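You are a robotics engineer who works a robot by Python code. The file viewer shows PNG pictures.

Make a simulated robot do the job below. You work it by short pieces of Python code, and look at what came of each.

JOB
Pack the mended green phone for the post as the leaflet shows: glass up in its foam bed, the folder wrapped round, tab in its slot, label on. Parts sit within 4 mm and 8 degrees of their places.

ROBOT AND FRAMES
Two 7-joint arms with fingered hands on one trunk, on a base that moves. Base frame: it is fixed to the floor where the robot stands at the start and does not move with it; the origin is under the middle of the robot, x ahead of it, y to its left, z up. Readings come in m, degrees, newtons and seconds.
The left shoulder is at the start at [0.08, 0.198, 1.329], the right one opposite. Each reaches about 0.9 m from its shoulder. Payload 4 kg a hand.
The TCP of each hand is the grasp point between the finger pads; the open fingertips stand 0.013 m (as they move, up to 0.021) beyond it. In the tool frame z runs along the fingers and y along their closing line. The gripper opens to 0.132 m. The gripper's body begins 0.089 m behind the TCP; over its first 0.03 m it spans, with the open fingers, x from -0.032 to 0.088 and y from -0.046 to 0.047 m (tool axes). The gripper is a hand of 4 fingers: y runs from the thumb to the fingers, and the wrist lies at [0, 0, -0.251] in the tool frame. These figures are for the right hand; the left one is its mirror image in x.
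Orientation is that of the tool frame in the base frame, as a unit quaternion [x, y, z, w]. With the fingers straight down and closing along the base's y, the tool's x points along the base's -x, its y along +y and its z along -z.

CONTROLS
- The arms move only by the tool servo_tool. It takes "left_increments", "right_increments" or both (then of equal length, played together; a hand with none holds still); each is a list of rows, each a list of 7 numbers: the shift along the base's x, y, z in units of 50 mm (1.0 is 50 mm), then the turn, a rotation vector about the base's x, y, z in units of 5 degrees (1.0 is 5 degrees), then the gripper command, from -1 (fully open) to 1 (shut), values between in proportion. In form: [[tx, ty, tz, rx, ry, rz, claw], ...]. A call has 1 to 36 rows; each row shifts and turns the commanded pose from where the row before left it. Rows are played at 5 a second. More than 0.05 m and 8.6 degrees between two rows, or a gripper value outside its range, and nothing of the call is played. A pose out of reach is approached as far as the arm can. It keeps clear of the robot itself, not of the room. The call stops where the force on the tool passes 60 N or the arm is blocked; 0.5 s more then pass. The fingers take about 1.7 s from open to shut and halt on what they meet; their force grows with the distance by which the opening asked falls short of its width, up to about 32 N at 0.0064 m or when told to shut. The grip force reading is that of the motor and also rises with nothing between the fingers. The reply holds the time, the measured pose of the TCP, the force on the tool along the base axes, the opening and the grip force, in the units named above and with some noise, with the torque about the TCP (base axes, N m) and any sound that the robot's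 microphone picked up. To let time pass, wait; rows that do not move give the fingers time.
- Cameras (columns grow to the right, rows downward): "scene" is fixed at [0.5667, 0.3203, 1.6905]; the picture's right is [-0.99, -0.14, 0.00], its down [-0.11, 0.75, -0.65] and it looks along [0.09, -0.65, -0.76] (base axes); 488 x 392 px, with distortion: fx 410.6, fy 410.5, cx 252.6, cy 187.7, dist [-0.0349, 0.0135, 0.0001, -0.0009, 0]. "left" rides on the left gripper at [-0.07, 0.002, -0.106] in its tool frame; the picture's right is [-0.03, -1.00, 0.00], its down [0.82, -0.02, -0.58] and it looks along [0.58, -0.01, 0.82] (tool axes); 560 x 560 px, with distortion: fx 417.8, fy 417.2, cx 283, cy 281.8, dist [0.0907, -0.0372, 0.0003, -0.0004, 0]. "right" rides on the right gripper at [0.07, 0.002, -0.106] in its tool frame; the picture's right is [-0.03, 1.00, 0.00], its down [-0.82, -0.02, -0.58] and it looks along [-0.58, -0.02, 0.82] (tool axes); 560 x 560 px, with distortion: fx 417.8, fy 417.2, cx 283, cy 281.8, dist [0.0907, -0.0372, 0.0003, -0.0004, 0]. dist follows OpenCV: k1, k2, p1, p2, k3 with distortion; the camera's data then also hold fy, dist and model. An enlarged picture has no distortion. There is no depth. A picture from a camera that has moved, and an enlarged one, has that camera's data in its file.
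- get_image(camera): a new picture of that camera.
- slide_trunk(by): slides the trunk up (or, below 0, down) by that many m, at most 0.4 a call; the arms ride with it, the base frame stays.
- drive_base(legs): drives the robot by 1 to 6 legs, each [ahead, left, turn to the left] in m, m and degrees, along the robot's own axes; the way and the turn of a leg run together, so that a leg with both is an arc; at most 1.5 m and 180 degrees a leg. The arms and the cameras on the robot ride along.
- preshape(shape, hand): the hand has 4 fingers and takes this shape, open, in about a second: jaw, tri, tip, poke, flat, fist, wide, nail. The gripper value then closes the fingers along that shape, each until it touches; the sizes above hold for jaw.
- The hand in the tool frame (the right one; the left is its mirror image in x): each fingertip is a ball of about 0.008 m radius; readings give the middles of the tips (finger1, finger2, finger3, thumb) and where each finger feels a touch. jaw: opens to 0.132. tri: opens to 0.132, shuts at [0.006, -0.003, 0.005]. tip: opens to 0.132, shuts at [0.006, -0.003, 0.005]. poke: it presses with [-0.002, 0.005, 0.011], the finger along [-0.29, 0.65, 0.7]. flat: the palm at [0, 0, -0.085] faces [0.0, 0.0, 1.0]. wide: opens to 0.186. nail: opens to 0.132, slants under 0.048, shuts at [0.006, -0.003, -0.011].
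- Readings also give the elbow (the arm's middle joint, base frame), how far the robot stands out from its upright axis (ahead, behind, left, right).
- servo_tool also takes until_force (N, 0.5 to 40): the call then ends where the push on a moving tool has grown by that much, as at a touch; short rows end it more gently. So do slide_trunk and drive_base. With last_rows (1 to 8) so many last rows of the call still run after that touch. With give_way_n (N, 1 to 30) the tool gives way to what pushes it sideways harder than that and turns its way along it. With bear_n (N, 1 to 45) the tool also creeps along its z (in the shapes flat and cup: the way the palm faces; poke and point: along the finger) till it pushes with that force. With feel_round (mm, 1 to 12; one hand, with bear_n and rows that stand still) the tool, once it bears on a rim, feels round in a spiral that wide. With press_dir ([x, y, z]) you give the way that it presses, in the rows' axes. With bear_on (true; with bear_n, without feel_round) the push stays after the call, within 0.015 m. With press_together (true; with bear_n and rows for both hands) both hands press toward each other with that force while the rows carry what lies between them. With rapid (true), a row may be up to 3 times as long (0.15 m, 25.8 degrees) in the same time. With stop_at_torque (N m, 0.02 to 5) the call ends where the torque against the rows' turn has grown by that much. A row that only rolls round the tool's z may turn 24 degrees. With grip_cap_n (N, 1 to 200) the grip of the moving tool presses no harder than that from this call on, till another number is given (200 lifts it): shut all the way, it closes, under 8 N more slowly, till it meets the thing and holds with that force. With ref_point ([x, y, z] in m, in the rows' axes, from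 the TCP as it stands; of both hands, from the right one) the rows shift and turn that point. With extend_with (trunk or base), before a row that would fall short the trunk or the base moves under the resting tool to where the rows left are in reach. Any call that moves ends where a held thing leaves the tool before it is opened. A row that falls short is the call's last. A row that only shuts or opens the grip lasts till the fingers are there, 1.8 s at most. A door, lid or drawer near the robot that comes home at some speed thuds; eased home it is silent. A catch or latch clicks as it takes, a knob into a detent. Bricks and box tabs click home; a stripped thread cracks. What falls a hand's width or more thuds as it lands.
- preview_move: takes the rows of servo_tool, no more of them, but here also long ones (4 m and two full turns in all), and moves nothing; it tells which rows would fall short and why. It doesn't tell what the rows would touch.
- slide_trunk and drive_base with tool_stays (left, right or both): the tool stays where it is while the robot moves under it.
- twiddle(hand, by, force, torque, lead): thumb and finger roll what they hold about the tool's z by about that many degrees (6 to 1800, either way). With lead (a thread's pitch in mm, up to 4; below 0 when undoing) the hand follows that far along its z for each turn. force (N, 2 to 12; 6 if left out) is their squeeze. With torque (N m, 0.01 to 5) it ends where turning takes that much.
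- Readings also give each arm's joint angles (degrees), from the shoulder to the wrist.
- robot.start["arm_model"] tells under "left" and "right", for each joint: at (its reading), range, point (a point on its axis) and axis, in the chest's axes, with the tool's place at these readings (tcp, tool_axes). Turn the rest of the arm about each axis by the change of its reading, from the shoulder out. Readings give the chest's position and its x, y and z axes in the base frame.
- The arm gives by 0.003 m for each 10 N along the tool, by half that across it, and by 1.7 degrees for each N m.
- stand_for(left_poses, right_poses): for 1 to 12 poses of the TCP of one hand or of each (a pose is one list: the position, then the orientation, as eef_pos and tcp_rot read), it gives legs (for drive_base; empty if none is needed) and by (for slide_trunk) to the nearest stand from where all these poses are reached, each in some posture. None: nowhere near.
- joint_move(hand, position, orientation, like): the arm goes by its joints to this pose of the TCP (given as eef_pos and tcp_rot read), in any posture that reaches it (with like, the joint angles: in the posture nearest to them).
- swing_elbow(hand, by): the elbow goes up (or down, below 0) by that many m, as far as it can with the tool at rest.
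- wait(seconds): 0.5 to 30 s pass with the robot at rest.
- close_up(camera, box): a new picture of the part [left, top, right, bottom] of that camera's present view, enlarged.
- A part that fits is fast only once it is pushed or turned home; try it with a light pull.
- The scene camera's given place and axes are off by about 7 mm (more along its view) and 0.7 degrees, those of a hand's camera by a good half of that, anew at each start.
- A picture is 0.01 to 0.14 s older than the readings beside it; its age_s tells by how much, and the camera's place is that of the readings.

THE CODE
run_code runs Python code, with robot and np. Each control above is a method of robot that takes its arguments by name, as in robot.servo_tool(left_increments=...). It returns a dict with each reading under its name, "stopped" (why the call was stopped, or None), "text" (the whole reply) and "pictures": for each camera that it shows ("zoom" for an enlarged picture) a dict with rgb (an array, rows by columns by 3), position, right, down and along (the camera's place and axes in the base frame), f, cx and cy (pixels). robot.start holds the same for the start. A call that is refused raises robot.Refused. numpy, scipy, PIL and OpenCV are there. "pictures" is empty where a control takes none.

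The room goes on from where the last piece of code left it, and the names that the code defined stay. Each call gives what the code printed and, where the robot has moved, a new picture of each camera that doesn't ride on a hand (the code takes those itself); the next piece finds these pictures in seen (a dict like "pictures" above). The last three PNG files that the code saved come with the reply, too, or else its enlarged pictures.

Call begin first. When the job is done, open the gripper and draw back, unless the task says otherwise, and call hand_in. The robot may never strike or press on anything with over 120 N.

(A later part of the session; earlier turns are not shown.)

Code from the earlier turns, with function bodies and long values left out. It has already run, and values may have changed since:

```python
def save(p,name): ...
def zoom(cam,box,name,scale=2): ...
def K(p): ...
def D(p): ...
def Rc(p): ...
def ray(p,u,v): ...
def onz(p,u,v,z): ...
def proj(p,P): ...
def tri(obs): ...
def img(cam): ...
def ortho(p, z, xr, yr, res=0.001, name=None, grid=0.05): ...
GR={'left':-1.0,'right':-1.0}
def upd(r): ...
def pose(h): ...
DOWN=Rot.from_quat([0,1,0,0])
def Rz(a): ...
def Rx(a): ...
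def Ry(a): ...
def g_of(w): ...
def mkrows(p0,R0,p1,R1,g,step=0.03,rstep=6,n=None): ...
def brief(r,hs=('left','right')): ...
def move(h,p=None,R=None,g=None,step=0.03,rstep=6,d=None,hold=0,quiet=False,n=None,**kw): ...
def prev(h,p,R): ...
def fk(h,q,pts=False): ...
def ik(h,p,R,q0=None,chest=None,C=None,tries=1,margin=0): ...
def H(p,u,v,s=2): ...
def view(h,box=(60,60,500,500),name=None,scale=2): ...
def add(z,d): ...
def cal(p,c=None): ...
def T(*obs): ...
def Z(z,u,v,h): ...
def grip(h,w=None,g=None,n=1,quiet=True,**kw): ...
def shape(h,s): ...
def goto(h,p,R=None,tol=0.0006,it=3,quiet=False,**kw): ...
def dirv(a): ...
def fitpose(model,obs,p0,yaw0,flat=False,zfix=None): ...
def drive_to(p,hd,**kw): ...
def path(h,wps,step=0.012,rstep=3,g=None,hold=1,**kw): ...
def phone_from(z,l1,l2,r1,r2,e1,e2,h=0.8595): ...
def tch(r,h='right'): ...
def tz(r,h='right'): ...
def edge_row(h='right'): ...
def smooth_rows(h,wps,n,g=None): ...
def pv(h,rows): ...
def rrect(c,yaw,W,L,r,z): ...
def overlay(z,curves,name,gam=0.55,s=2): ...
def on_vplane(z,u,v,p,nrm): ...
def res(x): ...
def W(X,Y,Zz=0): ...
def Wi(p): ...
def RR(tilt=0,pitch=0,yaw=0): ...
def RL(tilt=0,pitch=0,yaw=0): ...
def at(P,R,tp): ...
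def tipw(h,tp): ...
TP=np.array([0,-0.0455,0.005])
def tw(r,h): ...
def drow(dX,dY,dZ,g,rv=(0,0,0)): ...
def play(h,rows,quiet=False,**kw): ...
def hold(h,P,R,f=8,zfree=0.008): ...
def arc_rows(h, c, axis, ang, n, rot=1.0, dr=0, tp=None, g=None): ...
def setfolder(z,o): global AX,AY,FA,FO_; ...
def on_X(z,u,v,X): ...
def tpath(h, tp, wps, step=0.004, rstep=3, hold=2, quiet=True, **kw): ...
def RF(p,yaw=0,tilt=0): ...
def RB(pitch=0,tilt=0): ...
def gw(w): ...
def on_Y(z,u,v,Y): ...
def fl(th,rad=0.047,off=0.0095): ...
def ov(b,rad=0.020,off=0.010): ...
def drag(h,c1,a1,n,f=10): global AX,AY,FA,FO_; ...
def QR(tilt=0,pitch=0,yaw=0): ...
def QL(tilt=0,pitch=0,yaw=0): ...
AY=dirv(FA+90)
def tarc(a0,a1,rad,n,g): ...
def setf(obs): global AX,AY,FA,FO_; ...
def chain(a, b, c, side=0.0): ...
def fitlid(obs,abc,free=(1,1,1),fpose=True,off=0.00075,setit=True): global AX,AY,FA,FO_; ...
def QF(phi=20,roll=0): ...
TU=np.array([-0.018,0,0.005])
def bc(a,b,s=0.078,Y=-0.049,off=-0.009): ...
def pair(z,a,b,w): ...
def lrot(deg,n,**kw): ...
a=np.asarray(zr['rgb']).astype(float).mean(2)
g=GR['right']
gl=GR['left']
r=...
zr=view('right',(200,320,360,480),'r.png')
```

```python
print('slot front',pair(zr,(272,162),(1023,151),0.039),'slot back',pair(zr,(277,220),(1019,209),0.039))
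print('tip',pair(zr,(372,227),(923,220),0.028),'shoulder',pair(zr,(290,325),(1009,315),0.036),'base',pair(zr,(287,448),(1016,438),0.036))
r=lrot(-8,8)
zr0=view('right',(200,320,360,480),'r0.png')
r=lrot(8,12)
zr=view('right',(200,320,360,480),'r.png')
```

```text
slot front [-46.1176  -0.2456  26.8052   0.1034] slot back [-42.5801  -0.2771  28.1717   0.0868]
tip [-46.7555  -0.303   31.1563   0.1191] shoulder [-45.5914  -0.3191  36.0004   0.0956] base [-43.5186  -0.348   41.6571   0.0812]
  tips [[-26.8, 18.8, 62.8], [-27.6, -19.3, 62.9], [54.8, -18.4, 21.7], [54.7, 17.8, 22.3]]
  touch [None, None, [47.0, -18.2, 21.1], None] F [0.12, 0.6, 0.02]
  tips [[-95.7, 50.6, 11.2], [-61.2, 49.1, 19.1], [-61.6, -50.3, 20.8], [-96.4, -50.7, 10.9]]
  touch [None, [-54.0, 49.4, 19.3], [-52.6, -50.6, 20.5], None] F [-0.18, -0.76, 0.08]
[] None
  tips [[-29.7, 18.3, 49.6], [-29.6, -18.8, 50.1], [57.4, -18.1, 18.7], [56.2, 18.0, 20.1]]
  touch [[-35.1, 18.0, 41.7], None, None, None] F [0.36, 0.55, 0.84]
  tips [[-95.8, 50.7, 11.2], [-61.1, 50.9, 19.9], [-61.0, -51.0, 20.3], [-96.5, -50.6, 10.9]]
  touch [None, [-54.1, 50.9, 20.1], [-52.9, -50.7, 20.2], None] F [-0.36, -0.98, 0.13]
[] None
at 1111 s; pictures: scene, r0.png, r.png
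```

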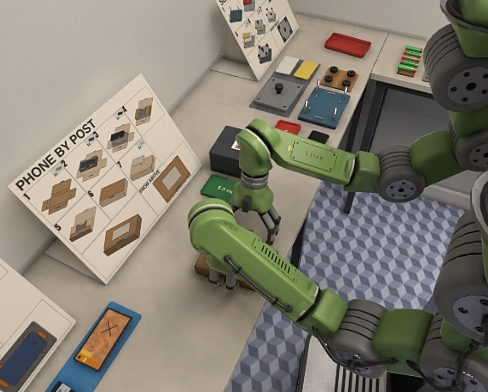

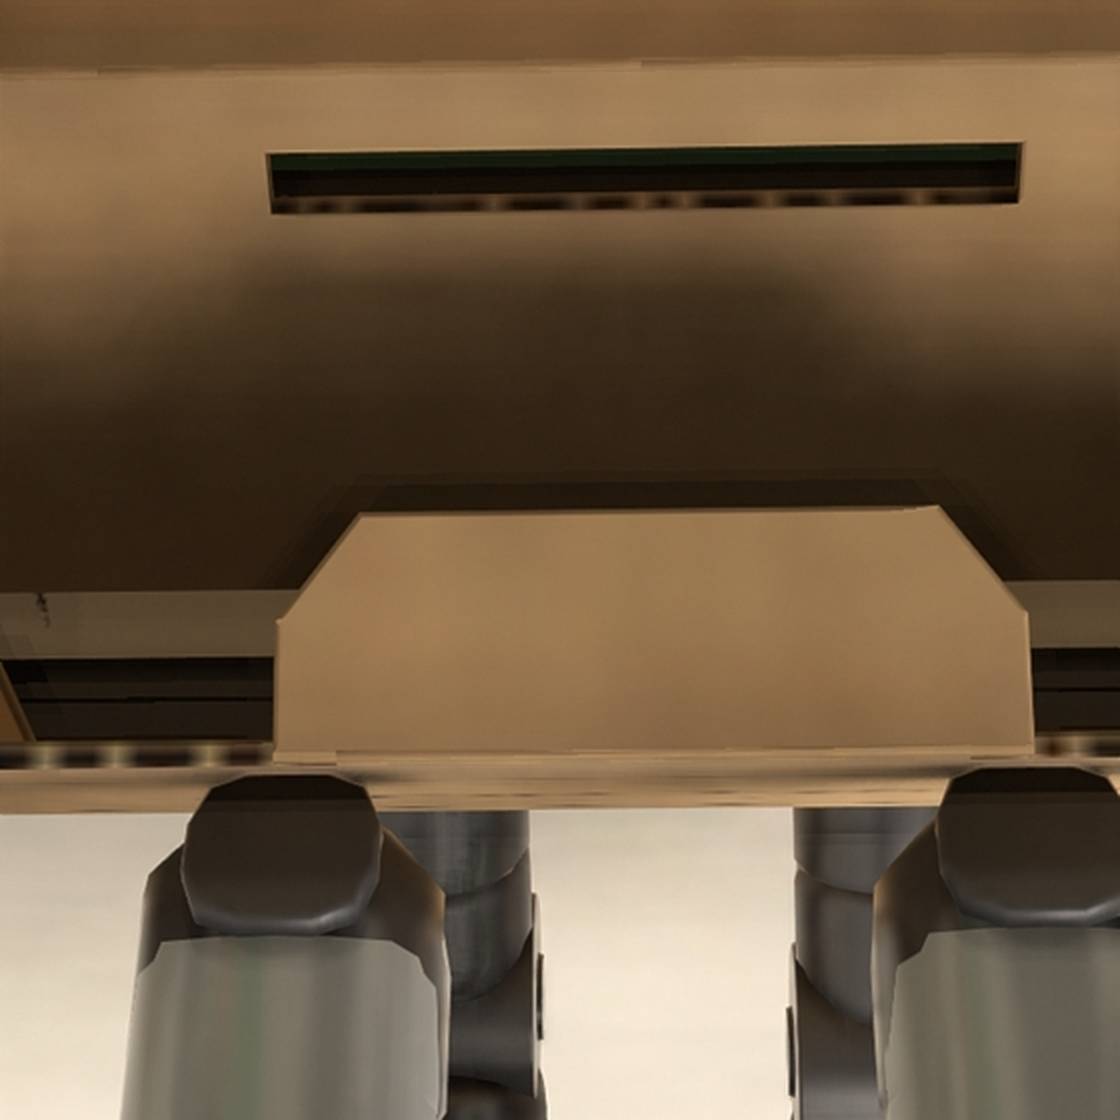

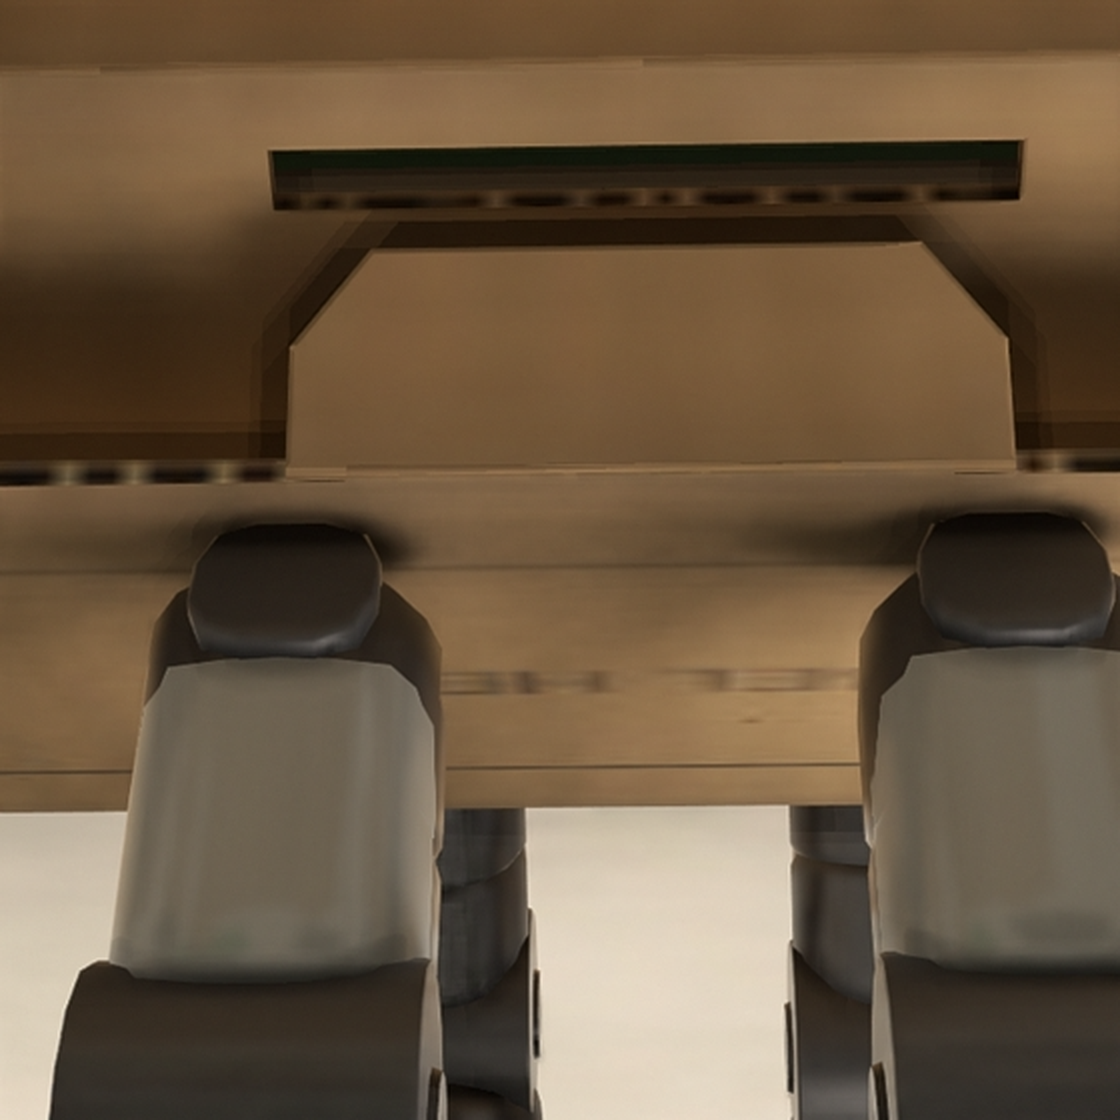

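```python
print('slot front',pair(zr,(269,151),(1024,139),0.039),'slot back',pair(zr,(274,211),(1020,199),0.039))
print('tip',pair(zr,(371,250),(922,241),0.028),'shoulder',pair(zr,(290,347),(1009,337),0.036),'base',pair(zr,(287,470),(1016,461),0.036))
r=lrot(2.6,6)
zr=view('right',(200,320,360,480),'r.png')
```

```text
slot front [-47.4555  -0.27    26.914    0.0714] slot back [-43.8837  -0.3037  28.3545   0.0533]
tip [-46.3131  -0.3651  32.1584   0.0258] shoulder [-45.1511  -0.3241  36.9857   0.105 ] base [-43.0711  -0.3498  42.6492   0.1468]
  tips [[-32.6, 18.5, 45.6], [-32.5, -17.9, 46.2], [55.2, -17.0, 21.3], [54.7, 19.0, 20.7]]
  touch [None, [-36.5, -19.1, 37.4], [47.4, -17.4, 21.2], None] F [-0.24, 0.91, 0.75]
  tips [[-95.7, 50.7, 11.3], [-61.7, 50.2, 20.7], [-60.5, -51.2, 20.0], [-96.5, -50.6, 11.0]]
  touch [None, [-53.0, 49.9, 21.1], [-52.1, -51.6, 20.7], None] F [-0.17, -1.05, 0.32]
[] None
at 1113 s; pictures: scene, r.png
```

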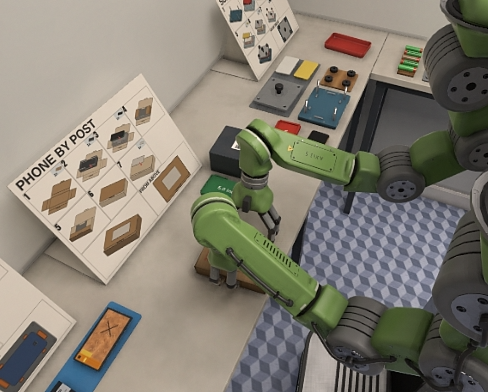

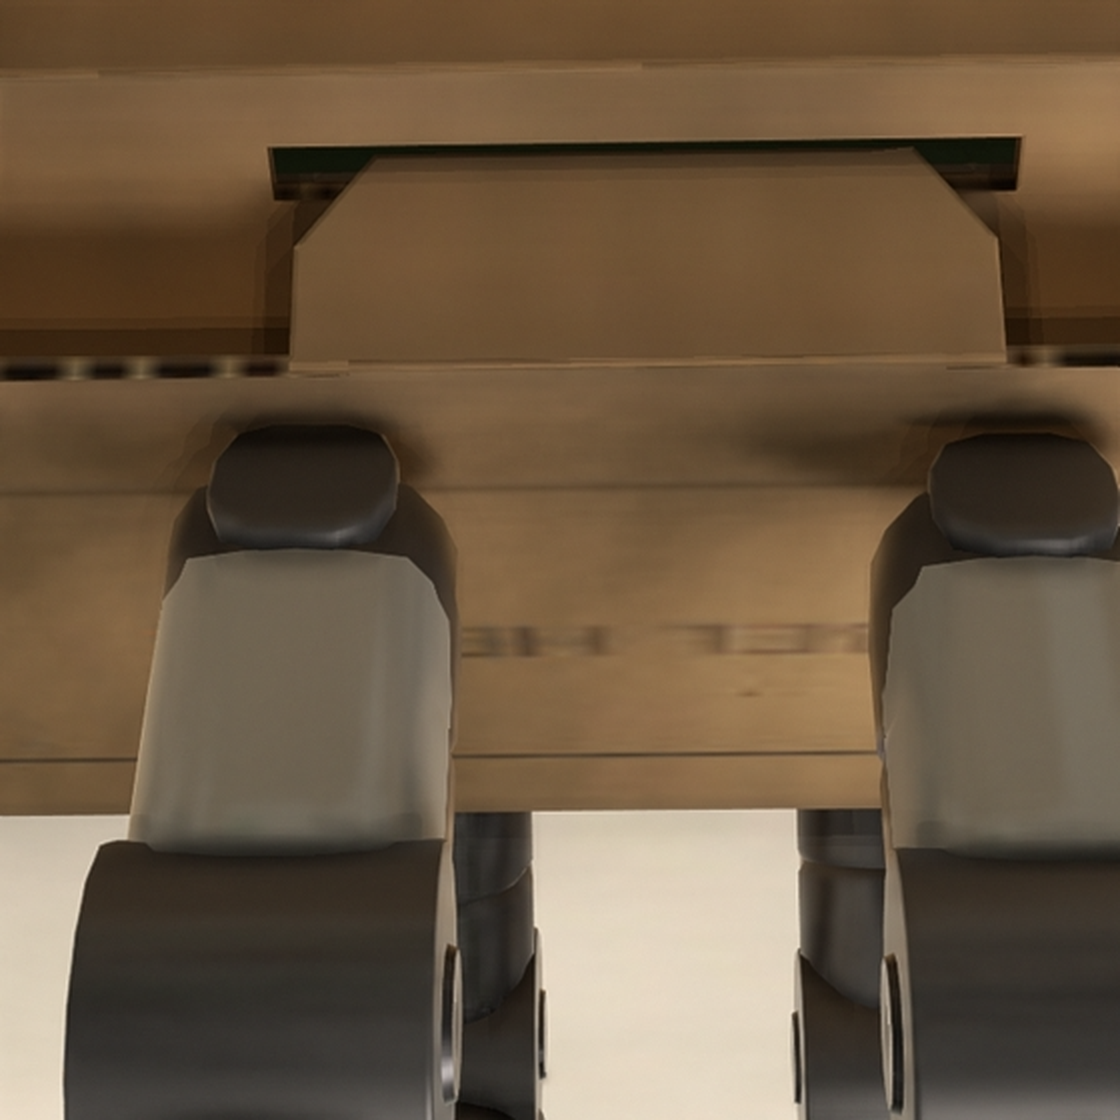

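```python
r=lrot(2.5,6)
zr=view('right',(200,300,360,460),'r.png')
Fz=r['left_mean force'][2]
if Fz<4:
    r=lrot(2.5,6);print(r['text'][-400:])
    zr2=view('right',(200,300,360,460),'r2.png')
```

```text
tips [[-32.4, 17.5, 42.0], [-31.4, -17.8, 42.0], [56.7, -17.7, 19.2], [56.4, 17.8, 20.1]]
  touch [None, [-35.4, -19.3, 33.1], None, None] F [-0.09, 0.95, 2.13]
  tips [[-95.5, 50.7, 11.2], [-60.9, 50.8, 20.2], [-60.9, -51.0, 20.2], [-96.4, -50.6, 10.9]]
  touch [None, [-52.4, 50.6, 20.1], [-52.6, -52.0, 21.3], None] F [-0.03, -0.61, -0.51]
['heard: click'] None
  tips [[-34.1, 18.3, 40.4], [-34.2, -17.9, 40.6], [56.4, -17.3, 22.0], [56.1, 18.2, 22.9]]
  touch [[-37.6, 17.2, 30.8], None, None, None] F [0.19, 1.13, 3.43]
  tips [[-95.8, 50.6, 11.2], [-61.5, 49.7, 19.7], [-61.6, -50.9, 20.7], [-96.5, -50.7, 10.9]]
  touch [None, [-52.9, 49.4, 20.2], [-53.2, -51.2, 20.5], None] F [-0.4, -1.22, 0.37]
['heard: click'] None
146.9, 131.7, -31.1]
right_elbow: [0.3456, -0.3044, 1.0549]
left joints allow a turn about the tool's z of: [240.0, -130.0]
trunk travel left (down, up): [-0.728, 0.112]
robot x, y, heading: [0.246, -0.0992, -5.6]
stands out: [0.499, 0.275, 0.286, 0.275]
chest position: [0.2453, -0.1042, 1.3174]
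chest axes: [[0.9953, -0.0965, -0.0014], [0.0965, 0.9953, 0.0004], [0.0014, -0.0005, 1.0]]
heard: click
at 1119 s; pictures: scene, r.png, r2.png
```

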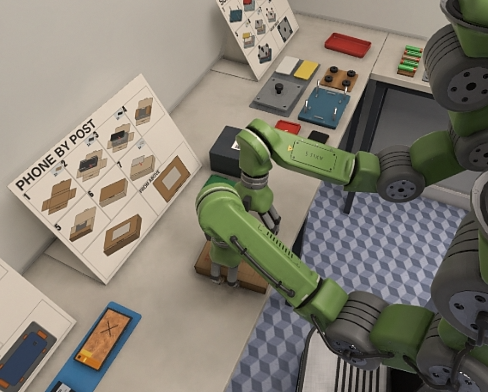

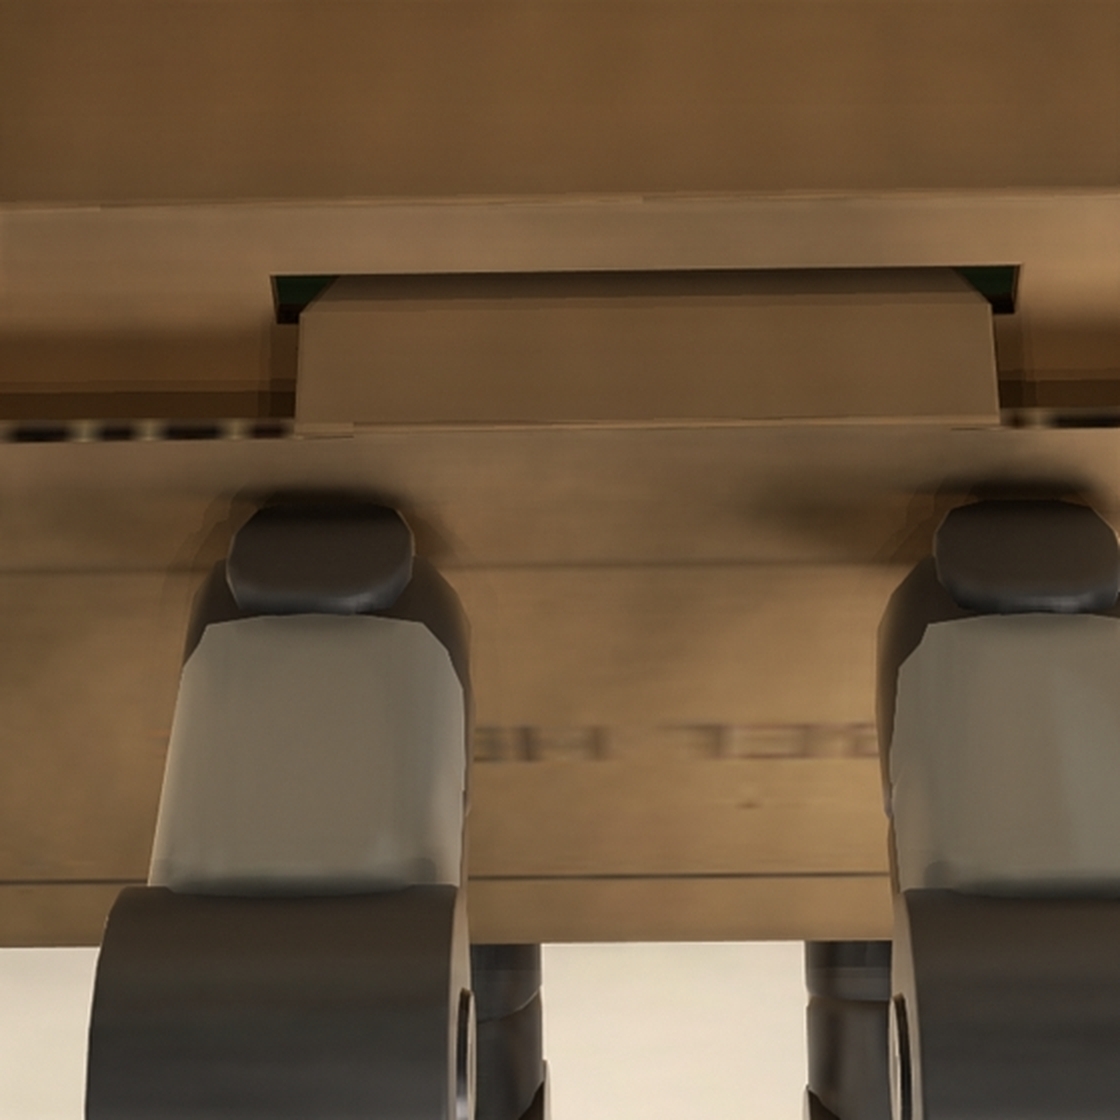

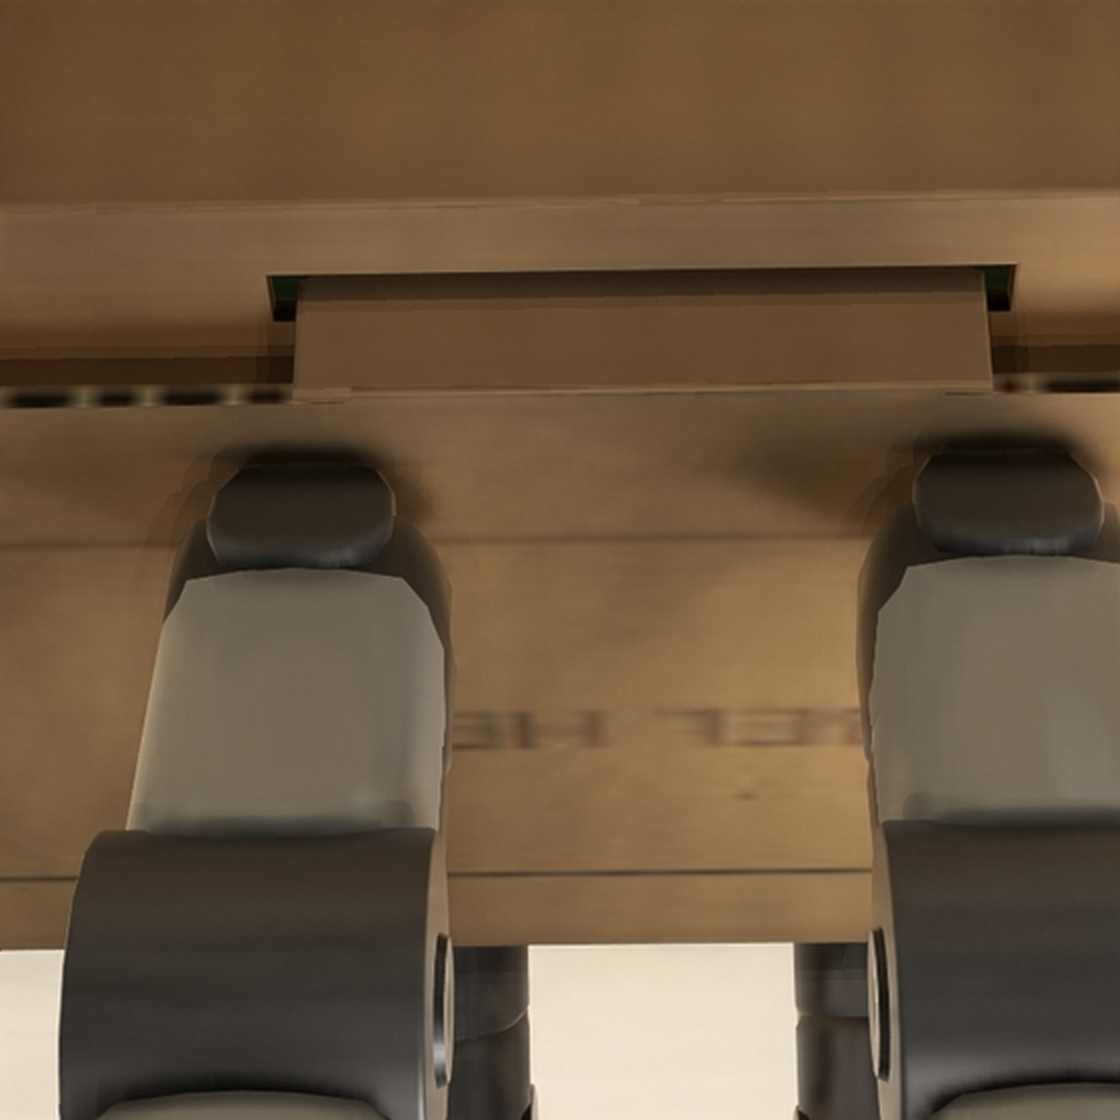

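```python
g=GR['left']
for i in range(7):
    r=play('left',[drow(0,0,-0.0005,g)]*2+[[0]*6+[g]]*3,quiet=True);tw(r,'left')
    print([l for l in r['text'].split('\n') if 'heard' in l])
    if r['left_mean force'][2]>9: break
tw(r,'right')
zr=view('right',(200,300,360,460),'r.png')
zr2=view('right',(0,200,560,560),'r2.png')
```

```text
tips [[-33.5, 18.1, 37.0], [-33.7, -17.4, 37.6], [55.5, -17.0, 19.1], [55.2, 18.5, 19.8]]
  touch [[-37.1, 19.1, 29.6], [-37.3, -17.8, 29.0], None, None] F [-0.08, 0.62, 3.62]
[]
  tips [[-33.5, 18.2, 36.8], [-33.7, -17.3, 37.4], [55.5, -17.1, 19.1], [55.3, 18.4, 19.8]]
  touch [[-37.1, 17.3, 28.7], None, None, None] F [0.05, 1.33, 3.77]
['heard: click']
  tips [[-32.3, 18.5, 37.0], [-31.2, -18.0, 36.3], [58.1, -17.8, 18.0], [57.9, 17.7, 18.7]]
  touch [[-35.5, 16.3, 28.3], None, None, None] F [0.45, 1.04, 3.8]
[]
  tips [[-33.3, 18.4, 35.3], [-32.1, -18.1, 34.7], [57.1, -17.9, 16.2], [56.8, 17.6, 16.9]]
  touch [[-36.0, 19.2, 26.4], [-35.4, -17.7, 26.5], None, None] F [-0.33, 1.48, 4.66]
[]
  tips [[-31.4, 18.5, 34.5], [-31.7, -18.5, 35.2], [57.0, -18.0, 15.9], [56.8, 17.5, 16.6]]
  touch [[-35.9, 18.2, 26.2], [-36.0, -19.1, 26.2], None, None] F [-0.23, 1.61, 4.89]
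[]
  tips [[-31.6, 18.4, 34.6], [-31.8, -18.6, 35.4], [56.7, -18.2, 15.6], [56.5, 17.3, 16.2]]
  touch [[-35.9, 18.3, 26.6], [-36.9, -18.3, 27.0], None, None] F [-0.71, 2.33, 7.37]
[]
  tips [[-32.6, 18.4, 34.9], [-32.2, -18.3, 35.8], [56.3, -18.0, 15.8], [56.2, 17.5, 16.6]]
  touch [[-36.0, 17.8, 27.6], [-37.4, -20.1, 26.7], None, None] F [-0.47, 2.17, 8.6]
[]
  tips [[-95.6, 50.7, 11.3], [-61.0, 50.2, 19.4], [-61.2, -51.2, 20.8], [-96.4, -50.6, 11.0]]
  touch [None, [-53.6, 51.6, 20.6], [-52.9, -50.1, 21.4], None] F [-0.05, -1.54, 0.31]
at 1129 s; pictures: scene, r.png, r2.png
```

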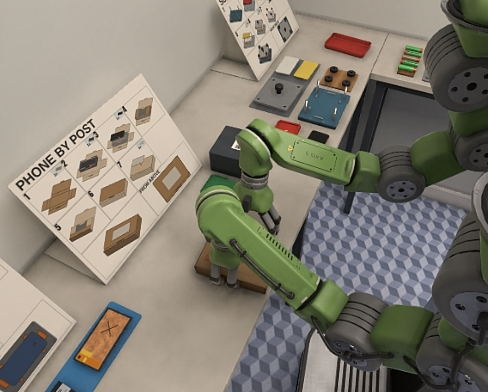

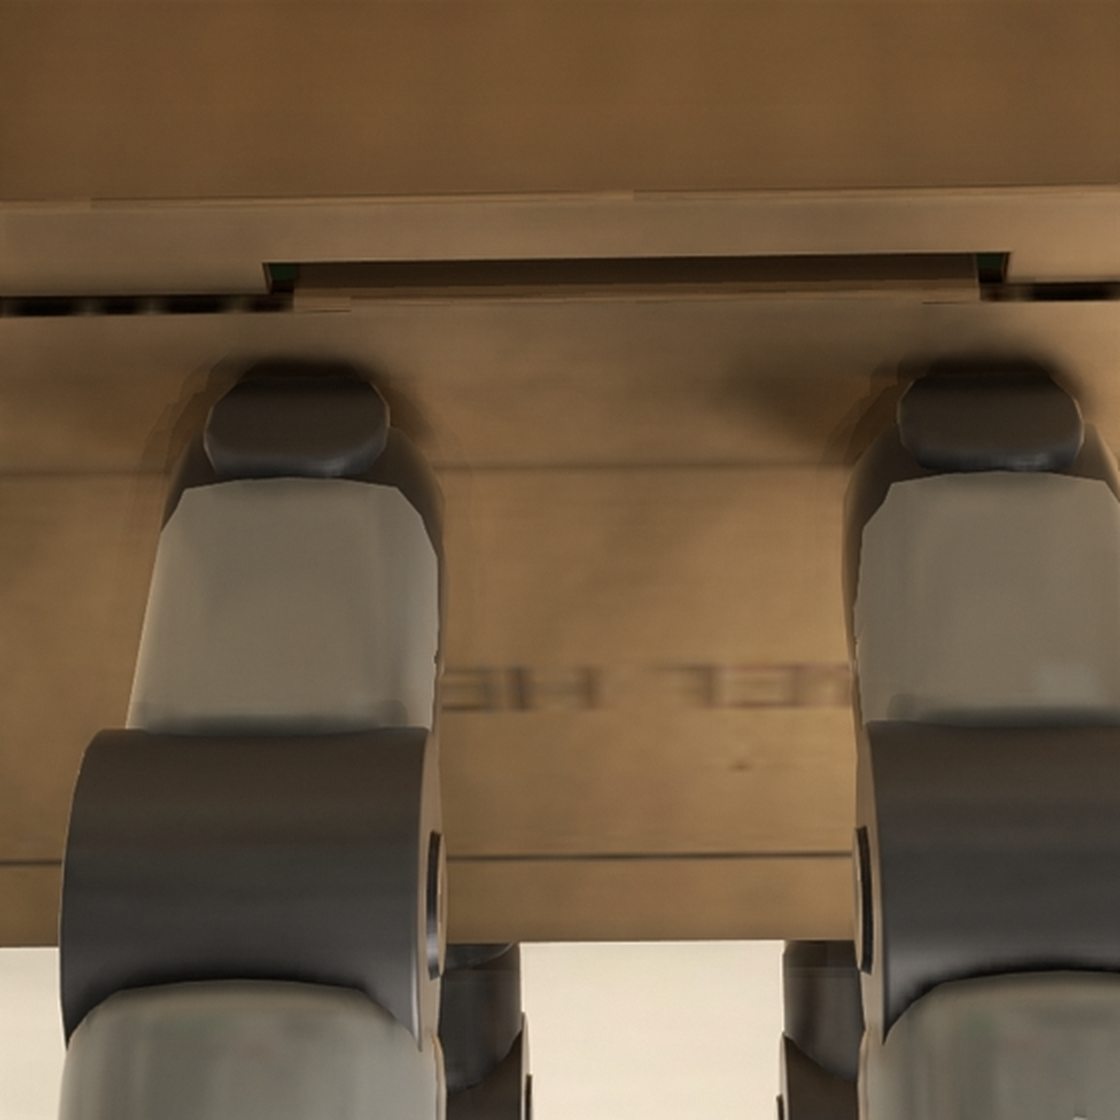

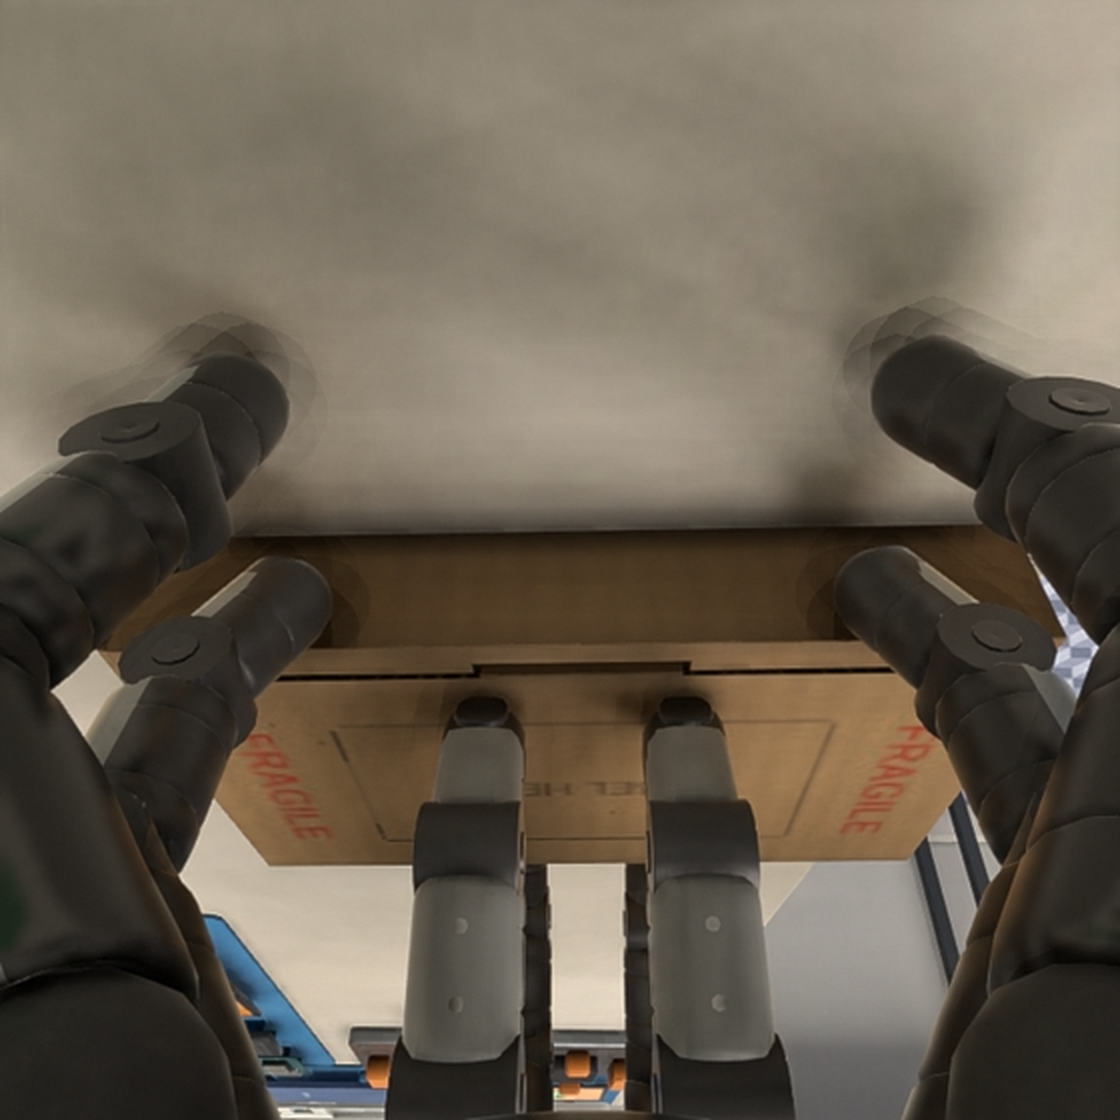

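```python
g=GR['left']
r=play('left',[drow(0.0002,0,0.001,g)]*10+[drow(0.001,0,0.003,g)]*4+[[0]*6+[g]]*3,quiet=True);tw(r,'left');print([l for l in r['text'].split('\n') if 'heard' in l])
g=GR['right']
r=play('right',[drow(-0.002,0,0.001,g)]*6+[[0]*6+[g]]*3,quiet=True);tw(r,'right');print([l for l in r['text'].split('\n') if 'heard' in l])
r=tpath('left',TP,[((0.08,0,0.07),QL(-12)),((0.12,0.0,0.11),QL(-12))],step=0.012)
r=upd(robot.wait(seconds=3));print([l for l in r['text'].split('\n') if 'heard' in l])
zr=view('right',(100,200,460,560),'r.png')
zl=view('left',(0,0,480,480),'l.png')
```

```text
tips [[-27.9, 19.9, 50.3], [-27.0, -16.3, 52.3], [62.0, -15.4, 34.0], [61.6, 20.1, 34.8]]
  touch [None, None, None, None] F [-0.1, -0.34, 0.16]
[]
  tips [[-107.6, 51.1, 17.7], [-72.1, 51.4, 26.0], [-73.4, -49.6, 27.3], [-108.4, -50.2, 17.4]]
  touch [None, None, None, None] F [-0.28, -0.07, -0.25]
['heard: click']
  tips [[30.4, 16.5, 127.4], [31.3, -19.7, 129.6], [119.9, -19.1, 109.6], [119.6, 16.4, 110.1]]
  touch [None, None, None, None] F [0.04, 0.37, 0.01]
[]
at 1141 s; pictures: scene, r.png, l.png
```

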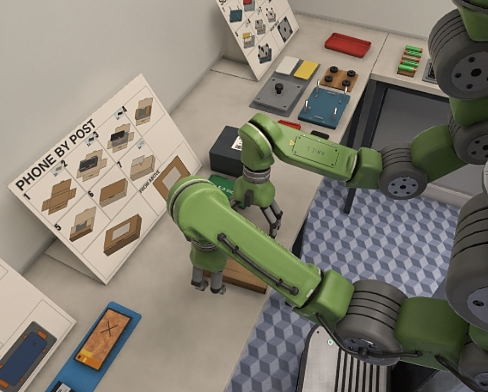

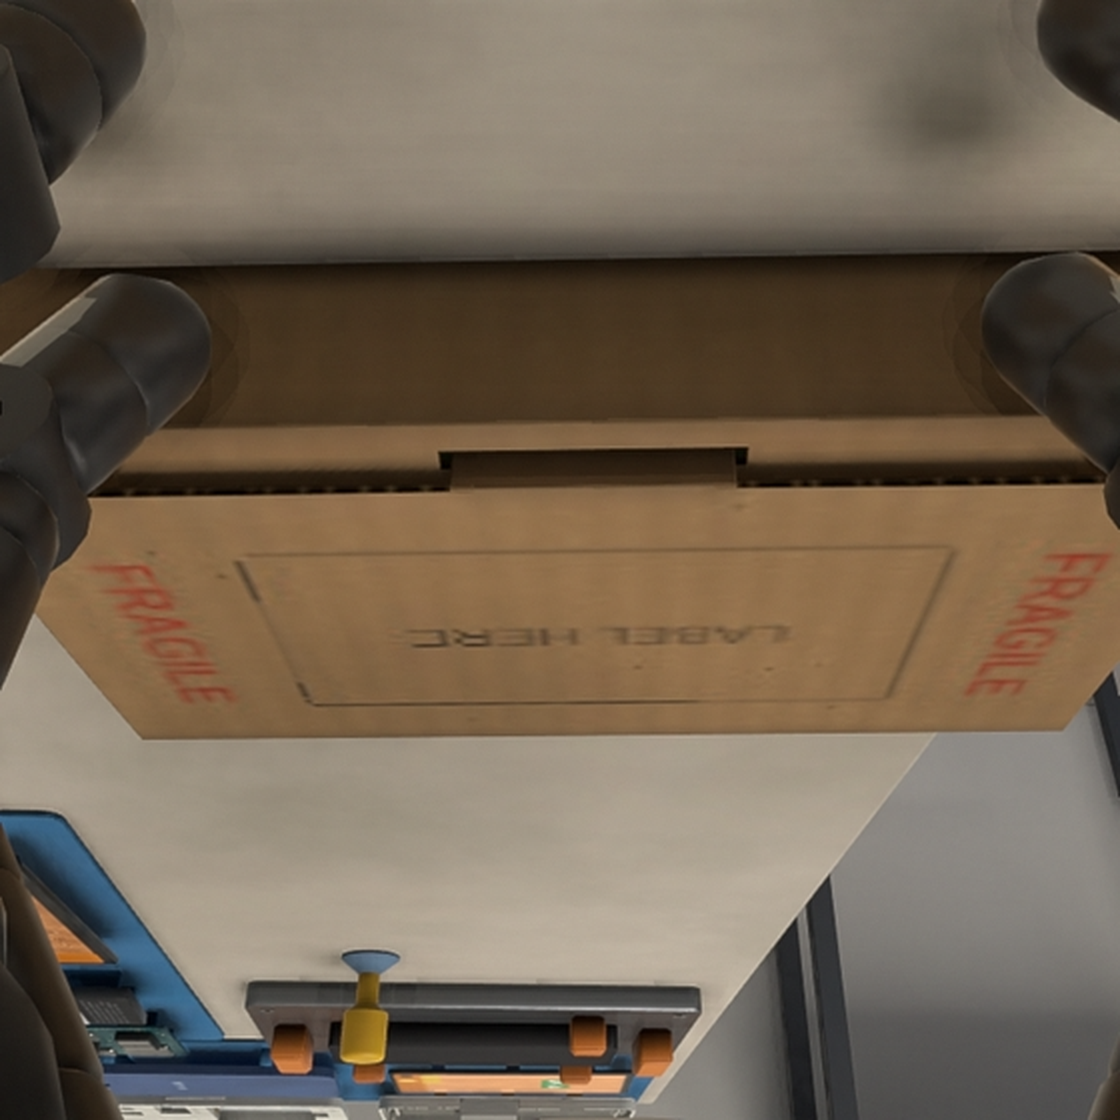

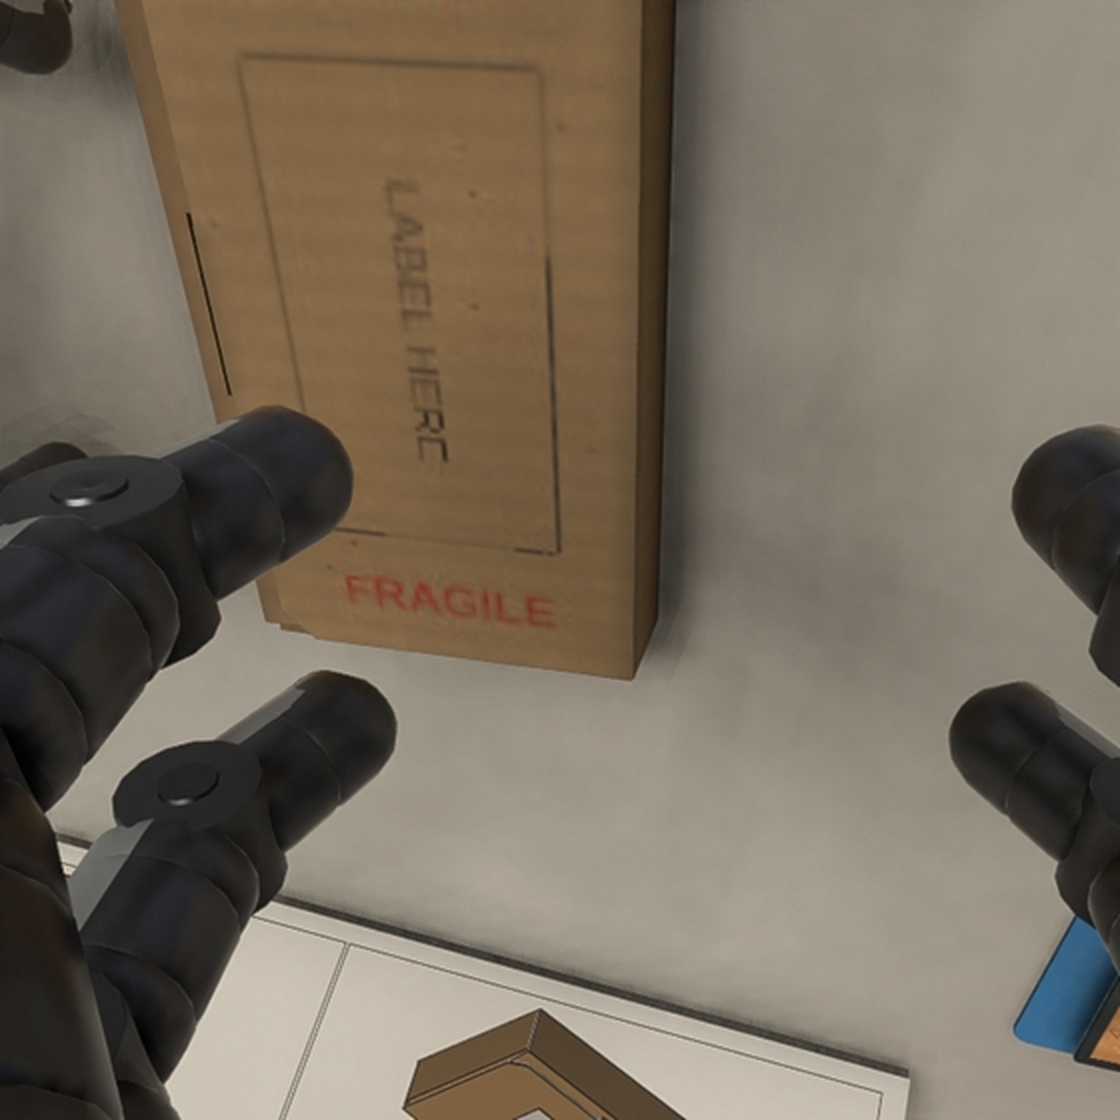

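```python
zr0=view('right',(200,330,360,490),'r0.png')
r=move('left',np.array([0.60,0.12,1.0]),QL(-5),quiet=True);print(r['stopped'],[l for l in r['text'].split('\n') if 'heard' in l or 'reach' in l])
r=upd(robot.wait(seconds=20));print([l for l in r['text'].split('\n') if 'heard' in l])
zr=view('right',(200,330,360,490),'r.png')
zS=zoom('scene',(185,220,290,305),'s.png');zS['hand']='scene'
```

```text
t=1143.1 stop=None
 left p=[0.6271 0.0591 0.9929] q=[ 0.993 -0.101 -0.007  0.061] F=[0.5, 0.1, -0.8] M=[-0.02, 0.01, 0.02] w=0.0773 gf=0.1
  # left hand out of reach, approached as far as the arm can: row 6 (row 6: the arm would meet the robot's body; short by 0.012 m and 0.0 degrees) | left joints allow a turn about the tool's z of: [180.0, -160.0]
None ["left hand out of reach, approached as far as the arm can: row 6 (row 6: the arm would meet the robot's body; short by 0.012 m and 0.0 degrees)"]
[]
at 1164 s; pictures: scene, r0.png, r.png, s.png
```

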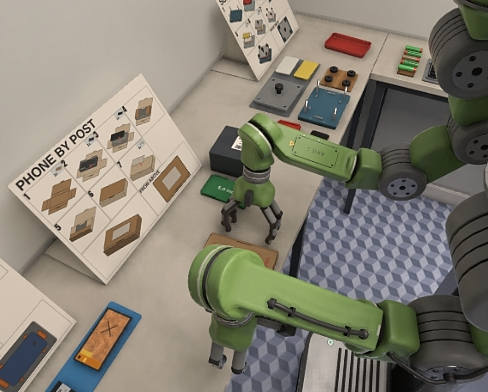

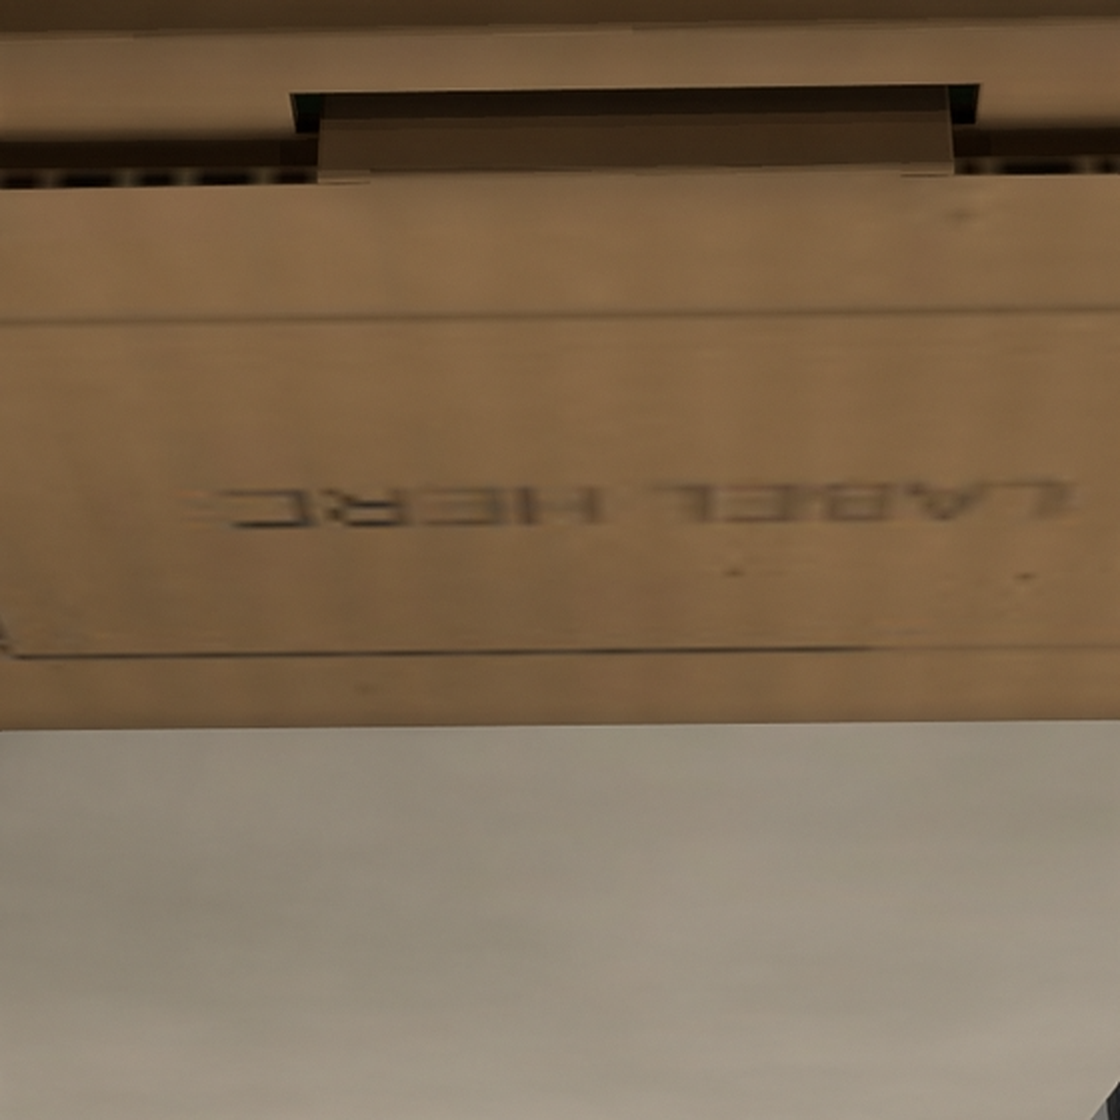

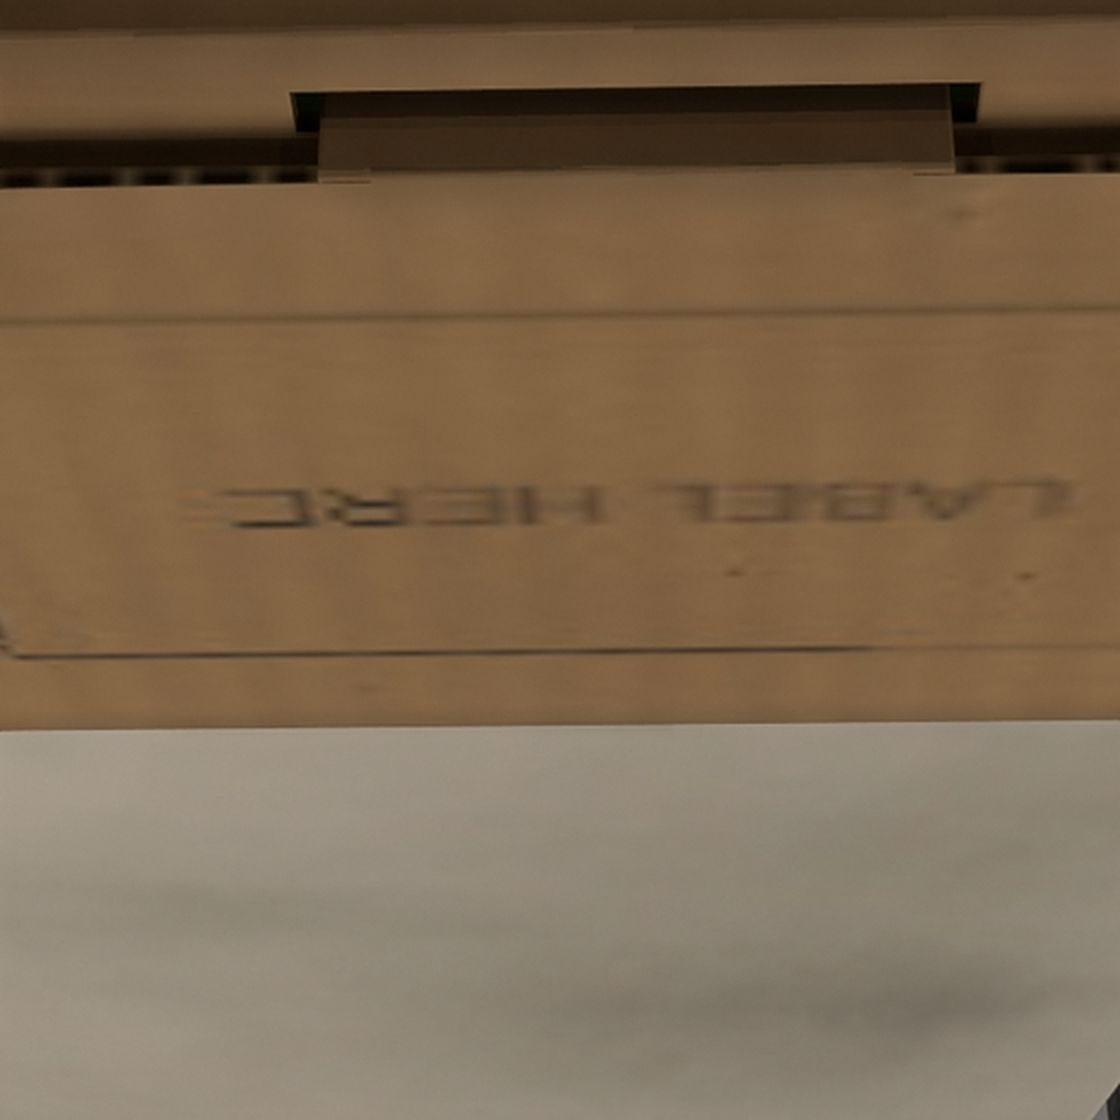

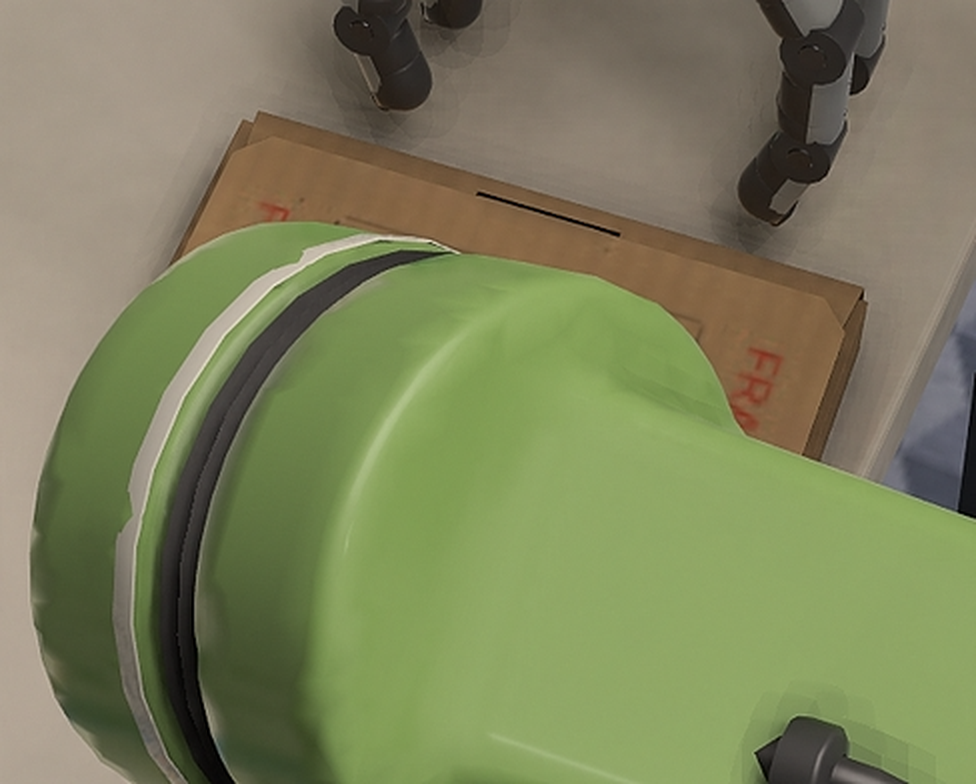

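```python
r=tpath('right',TU,[((-0.08,0,0.07),QF(15)),((-0.08,0.0,0.15),QF(10))],step=0.02)
Rv=Rz(-13)*Ry(-15)*DOWN
print(Rv.as_matrix())
p0,R0=pose('right')
rows=mkrows(p0,R0,np.array([0.63,-0.33,1.02]),Rv,-1,rstep=7)
rows+=mkrows(np.array([0.63,-0.33,1.02]),Rv,np.array([0.665,-0.48,0.995]),Rv,-1)
p=pv('right',rows)
if 'every row' in p['text']: r=play('right',rows+[[0]*6+[-1]]*2)
zr=view('right',(80,80,480,480),'r.png')
```

```text
tips [[-115.8, 49.9, 143.0], [-79.7, 50.1, 148.2], [-81.1, -50.9, 149.5], [-116.8, -51.4, 142.7]]
  touch [None, None, None, None] F [0.08, -0.25, 0.22]
[[-0.9412  0.225   0.2522]
 [ 0.2173  0.9744 -0.0582]
 [-0.2588  0.     -0.9659]]
PREVIEW every row is in reach
right fingertips at the last pose, as now bent (base frame): [[0.66, -0.427, 0.985], [0.694, -0.434, 0.994], [0.671, -0.532, 0.995], [0.636, -0.524, 0.985]]
t=1170.7 stop=None
 right p=[ 0.6648 -0.4817  0.9944] q=[ 0.11   0.985 -0.014  0.131] F=[-0.8, 0.4, -0.3] M=[-0.02, 0.04, -0.01] w=0.1311 gf=0.0
  # left_mean force: [-0.4, 0.28, -0.61] | right_mean force: [-0.02, -0.27, -0.11] | right joints allow a turn about the tool's z of: [160.0, -170.0]
at 1171 s; pictures: scene, r.png
```

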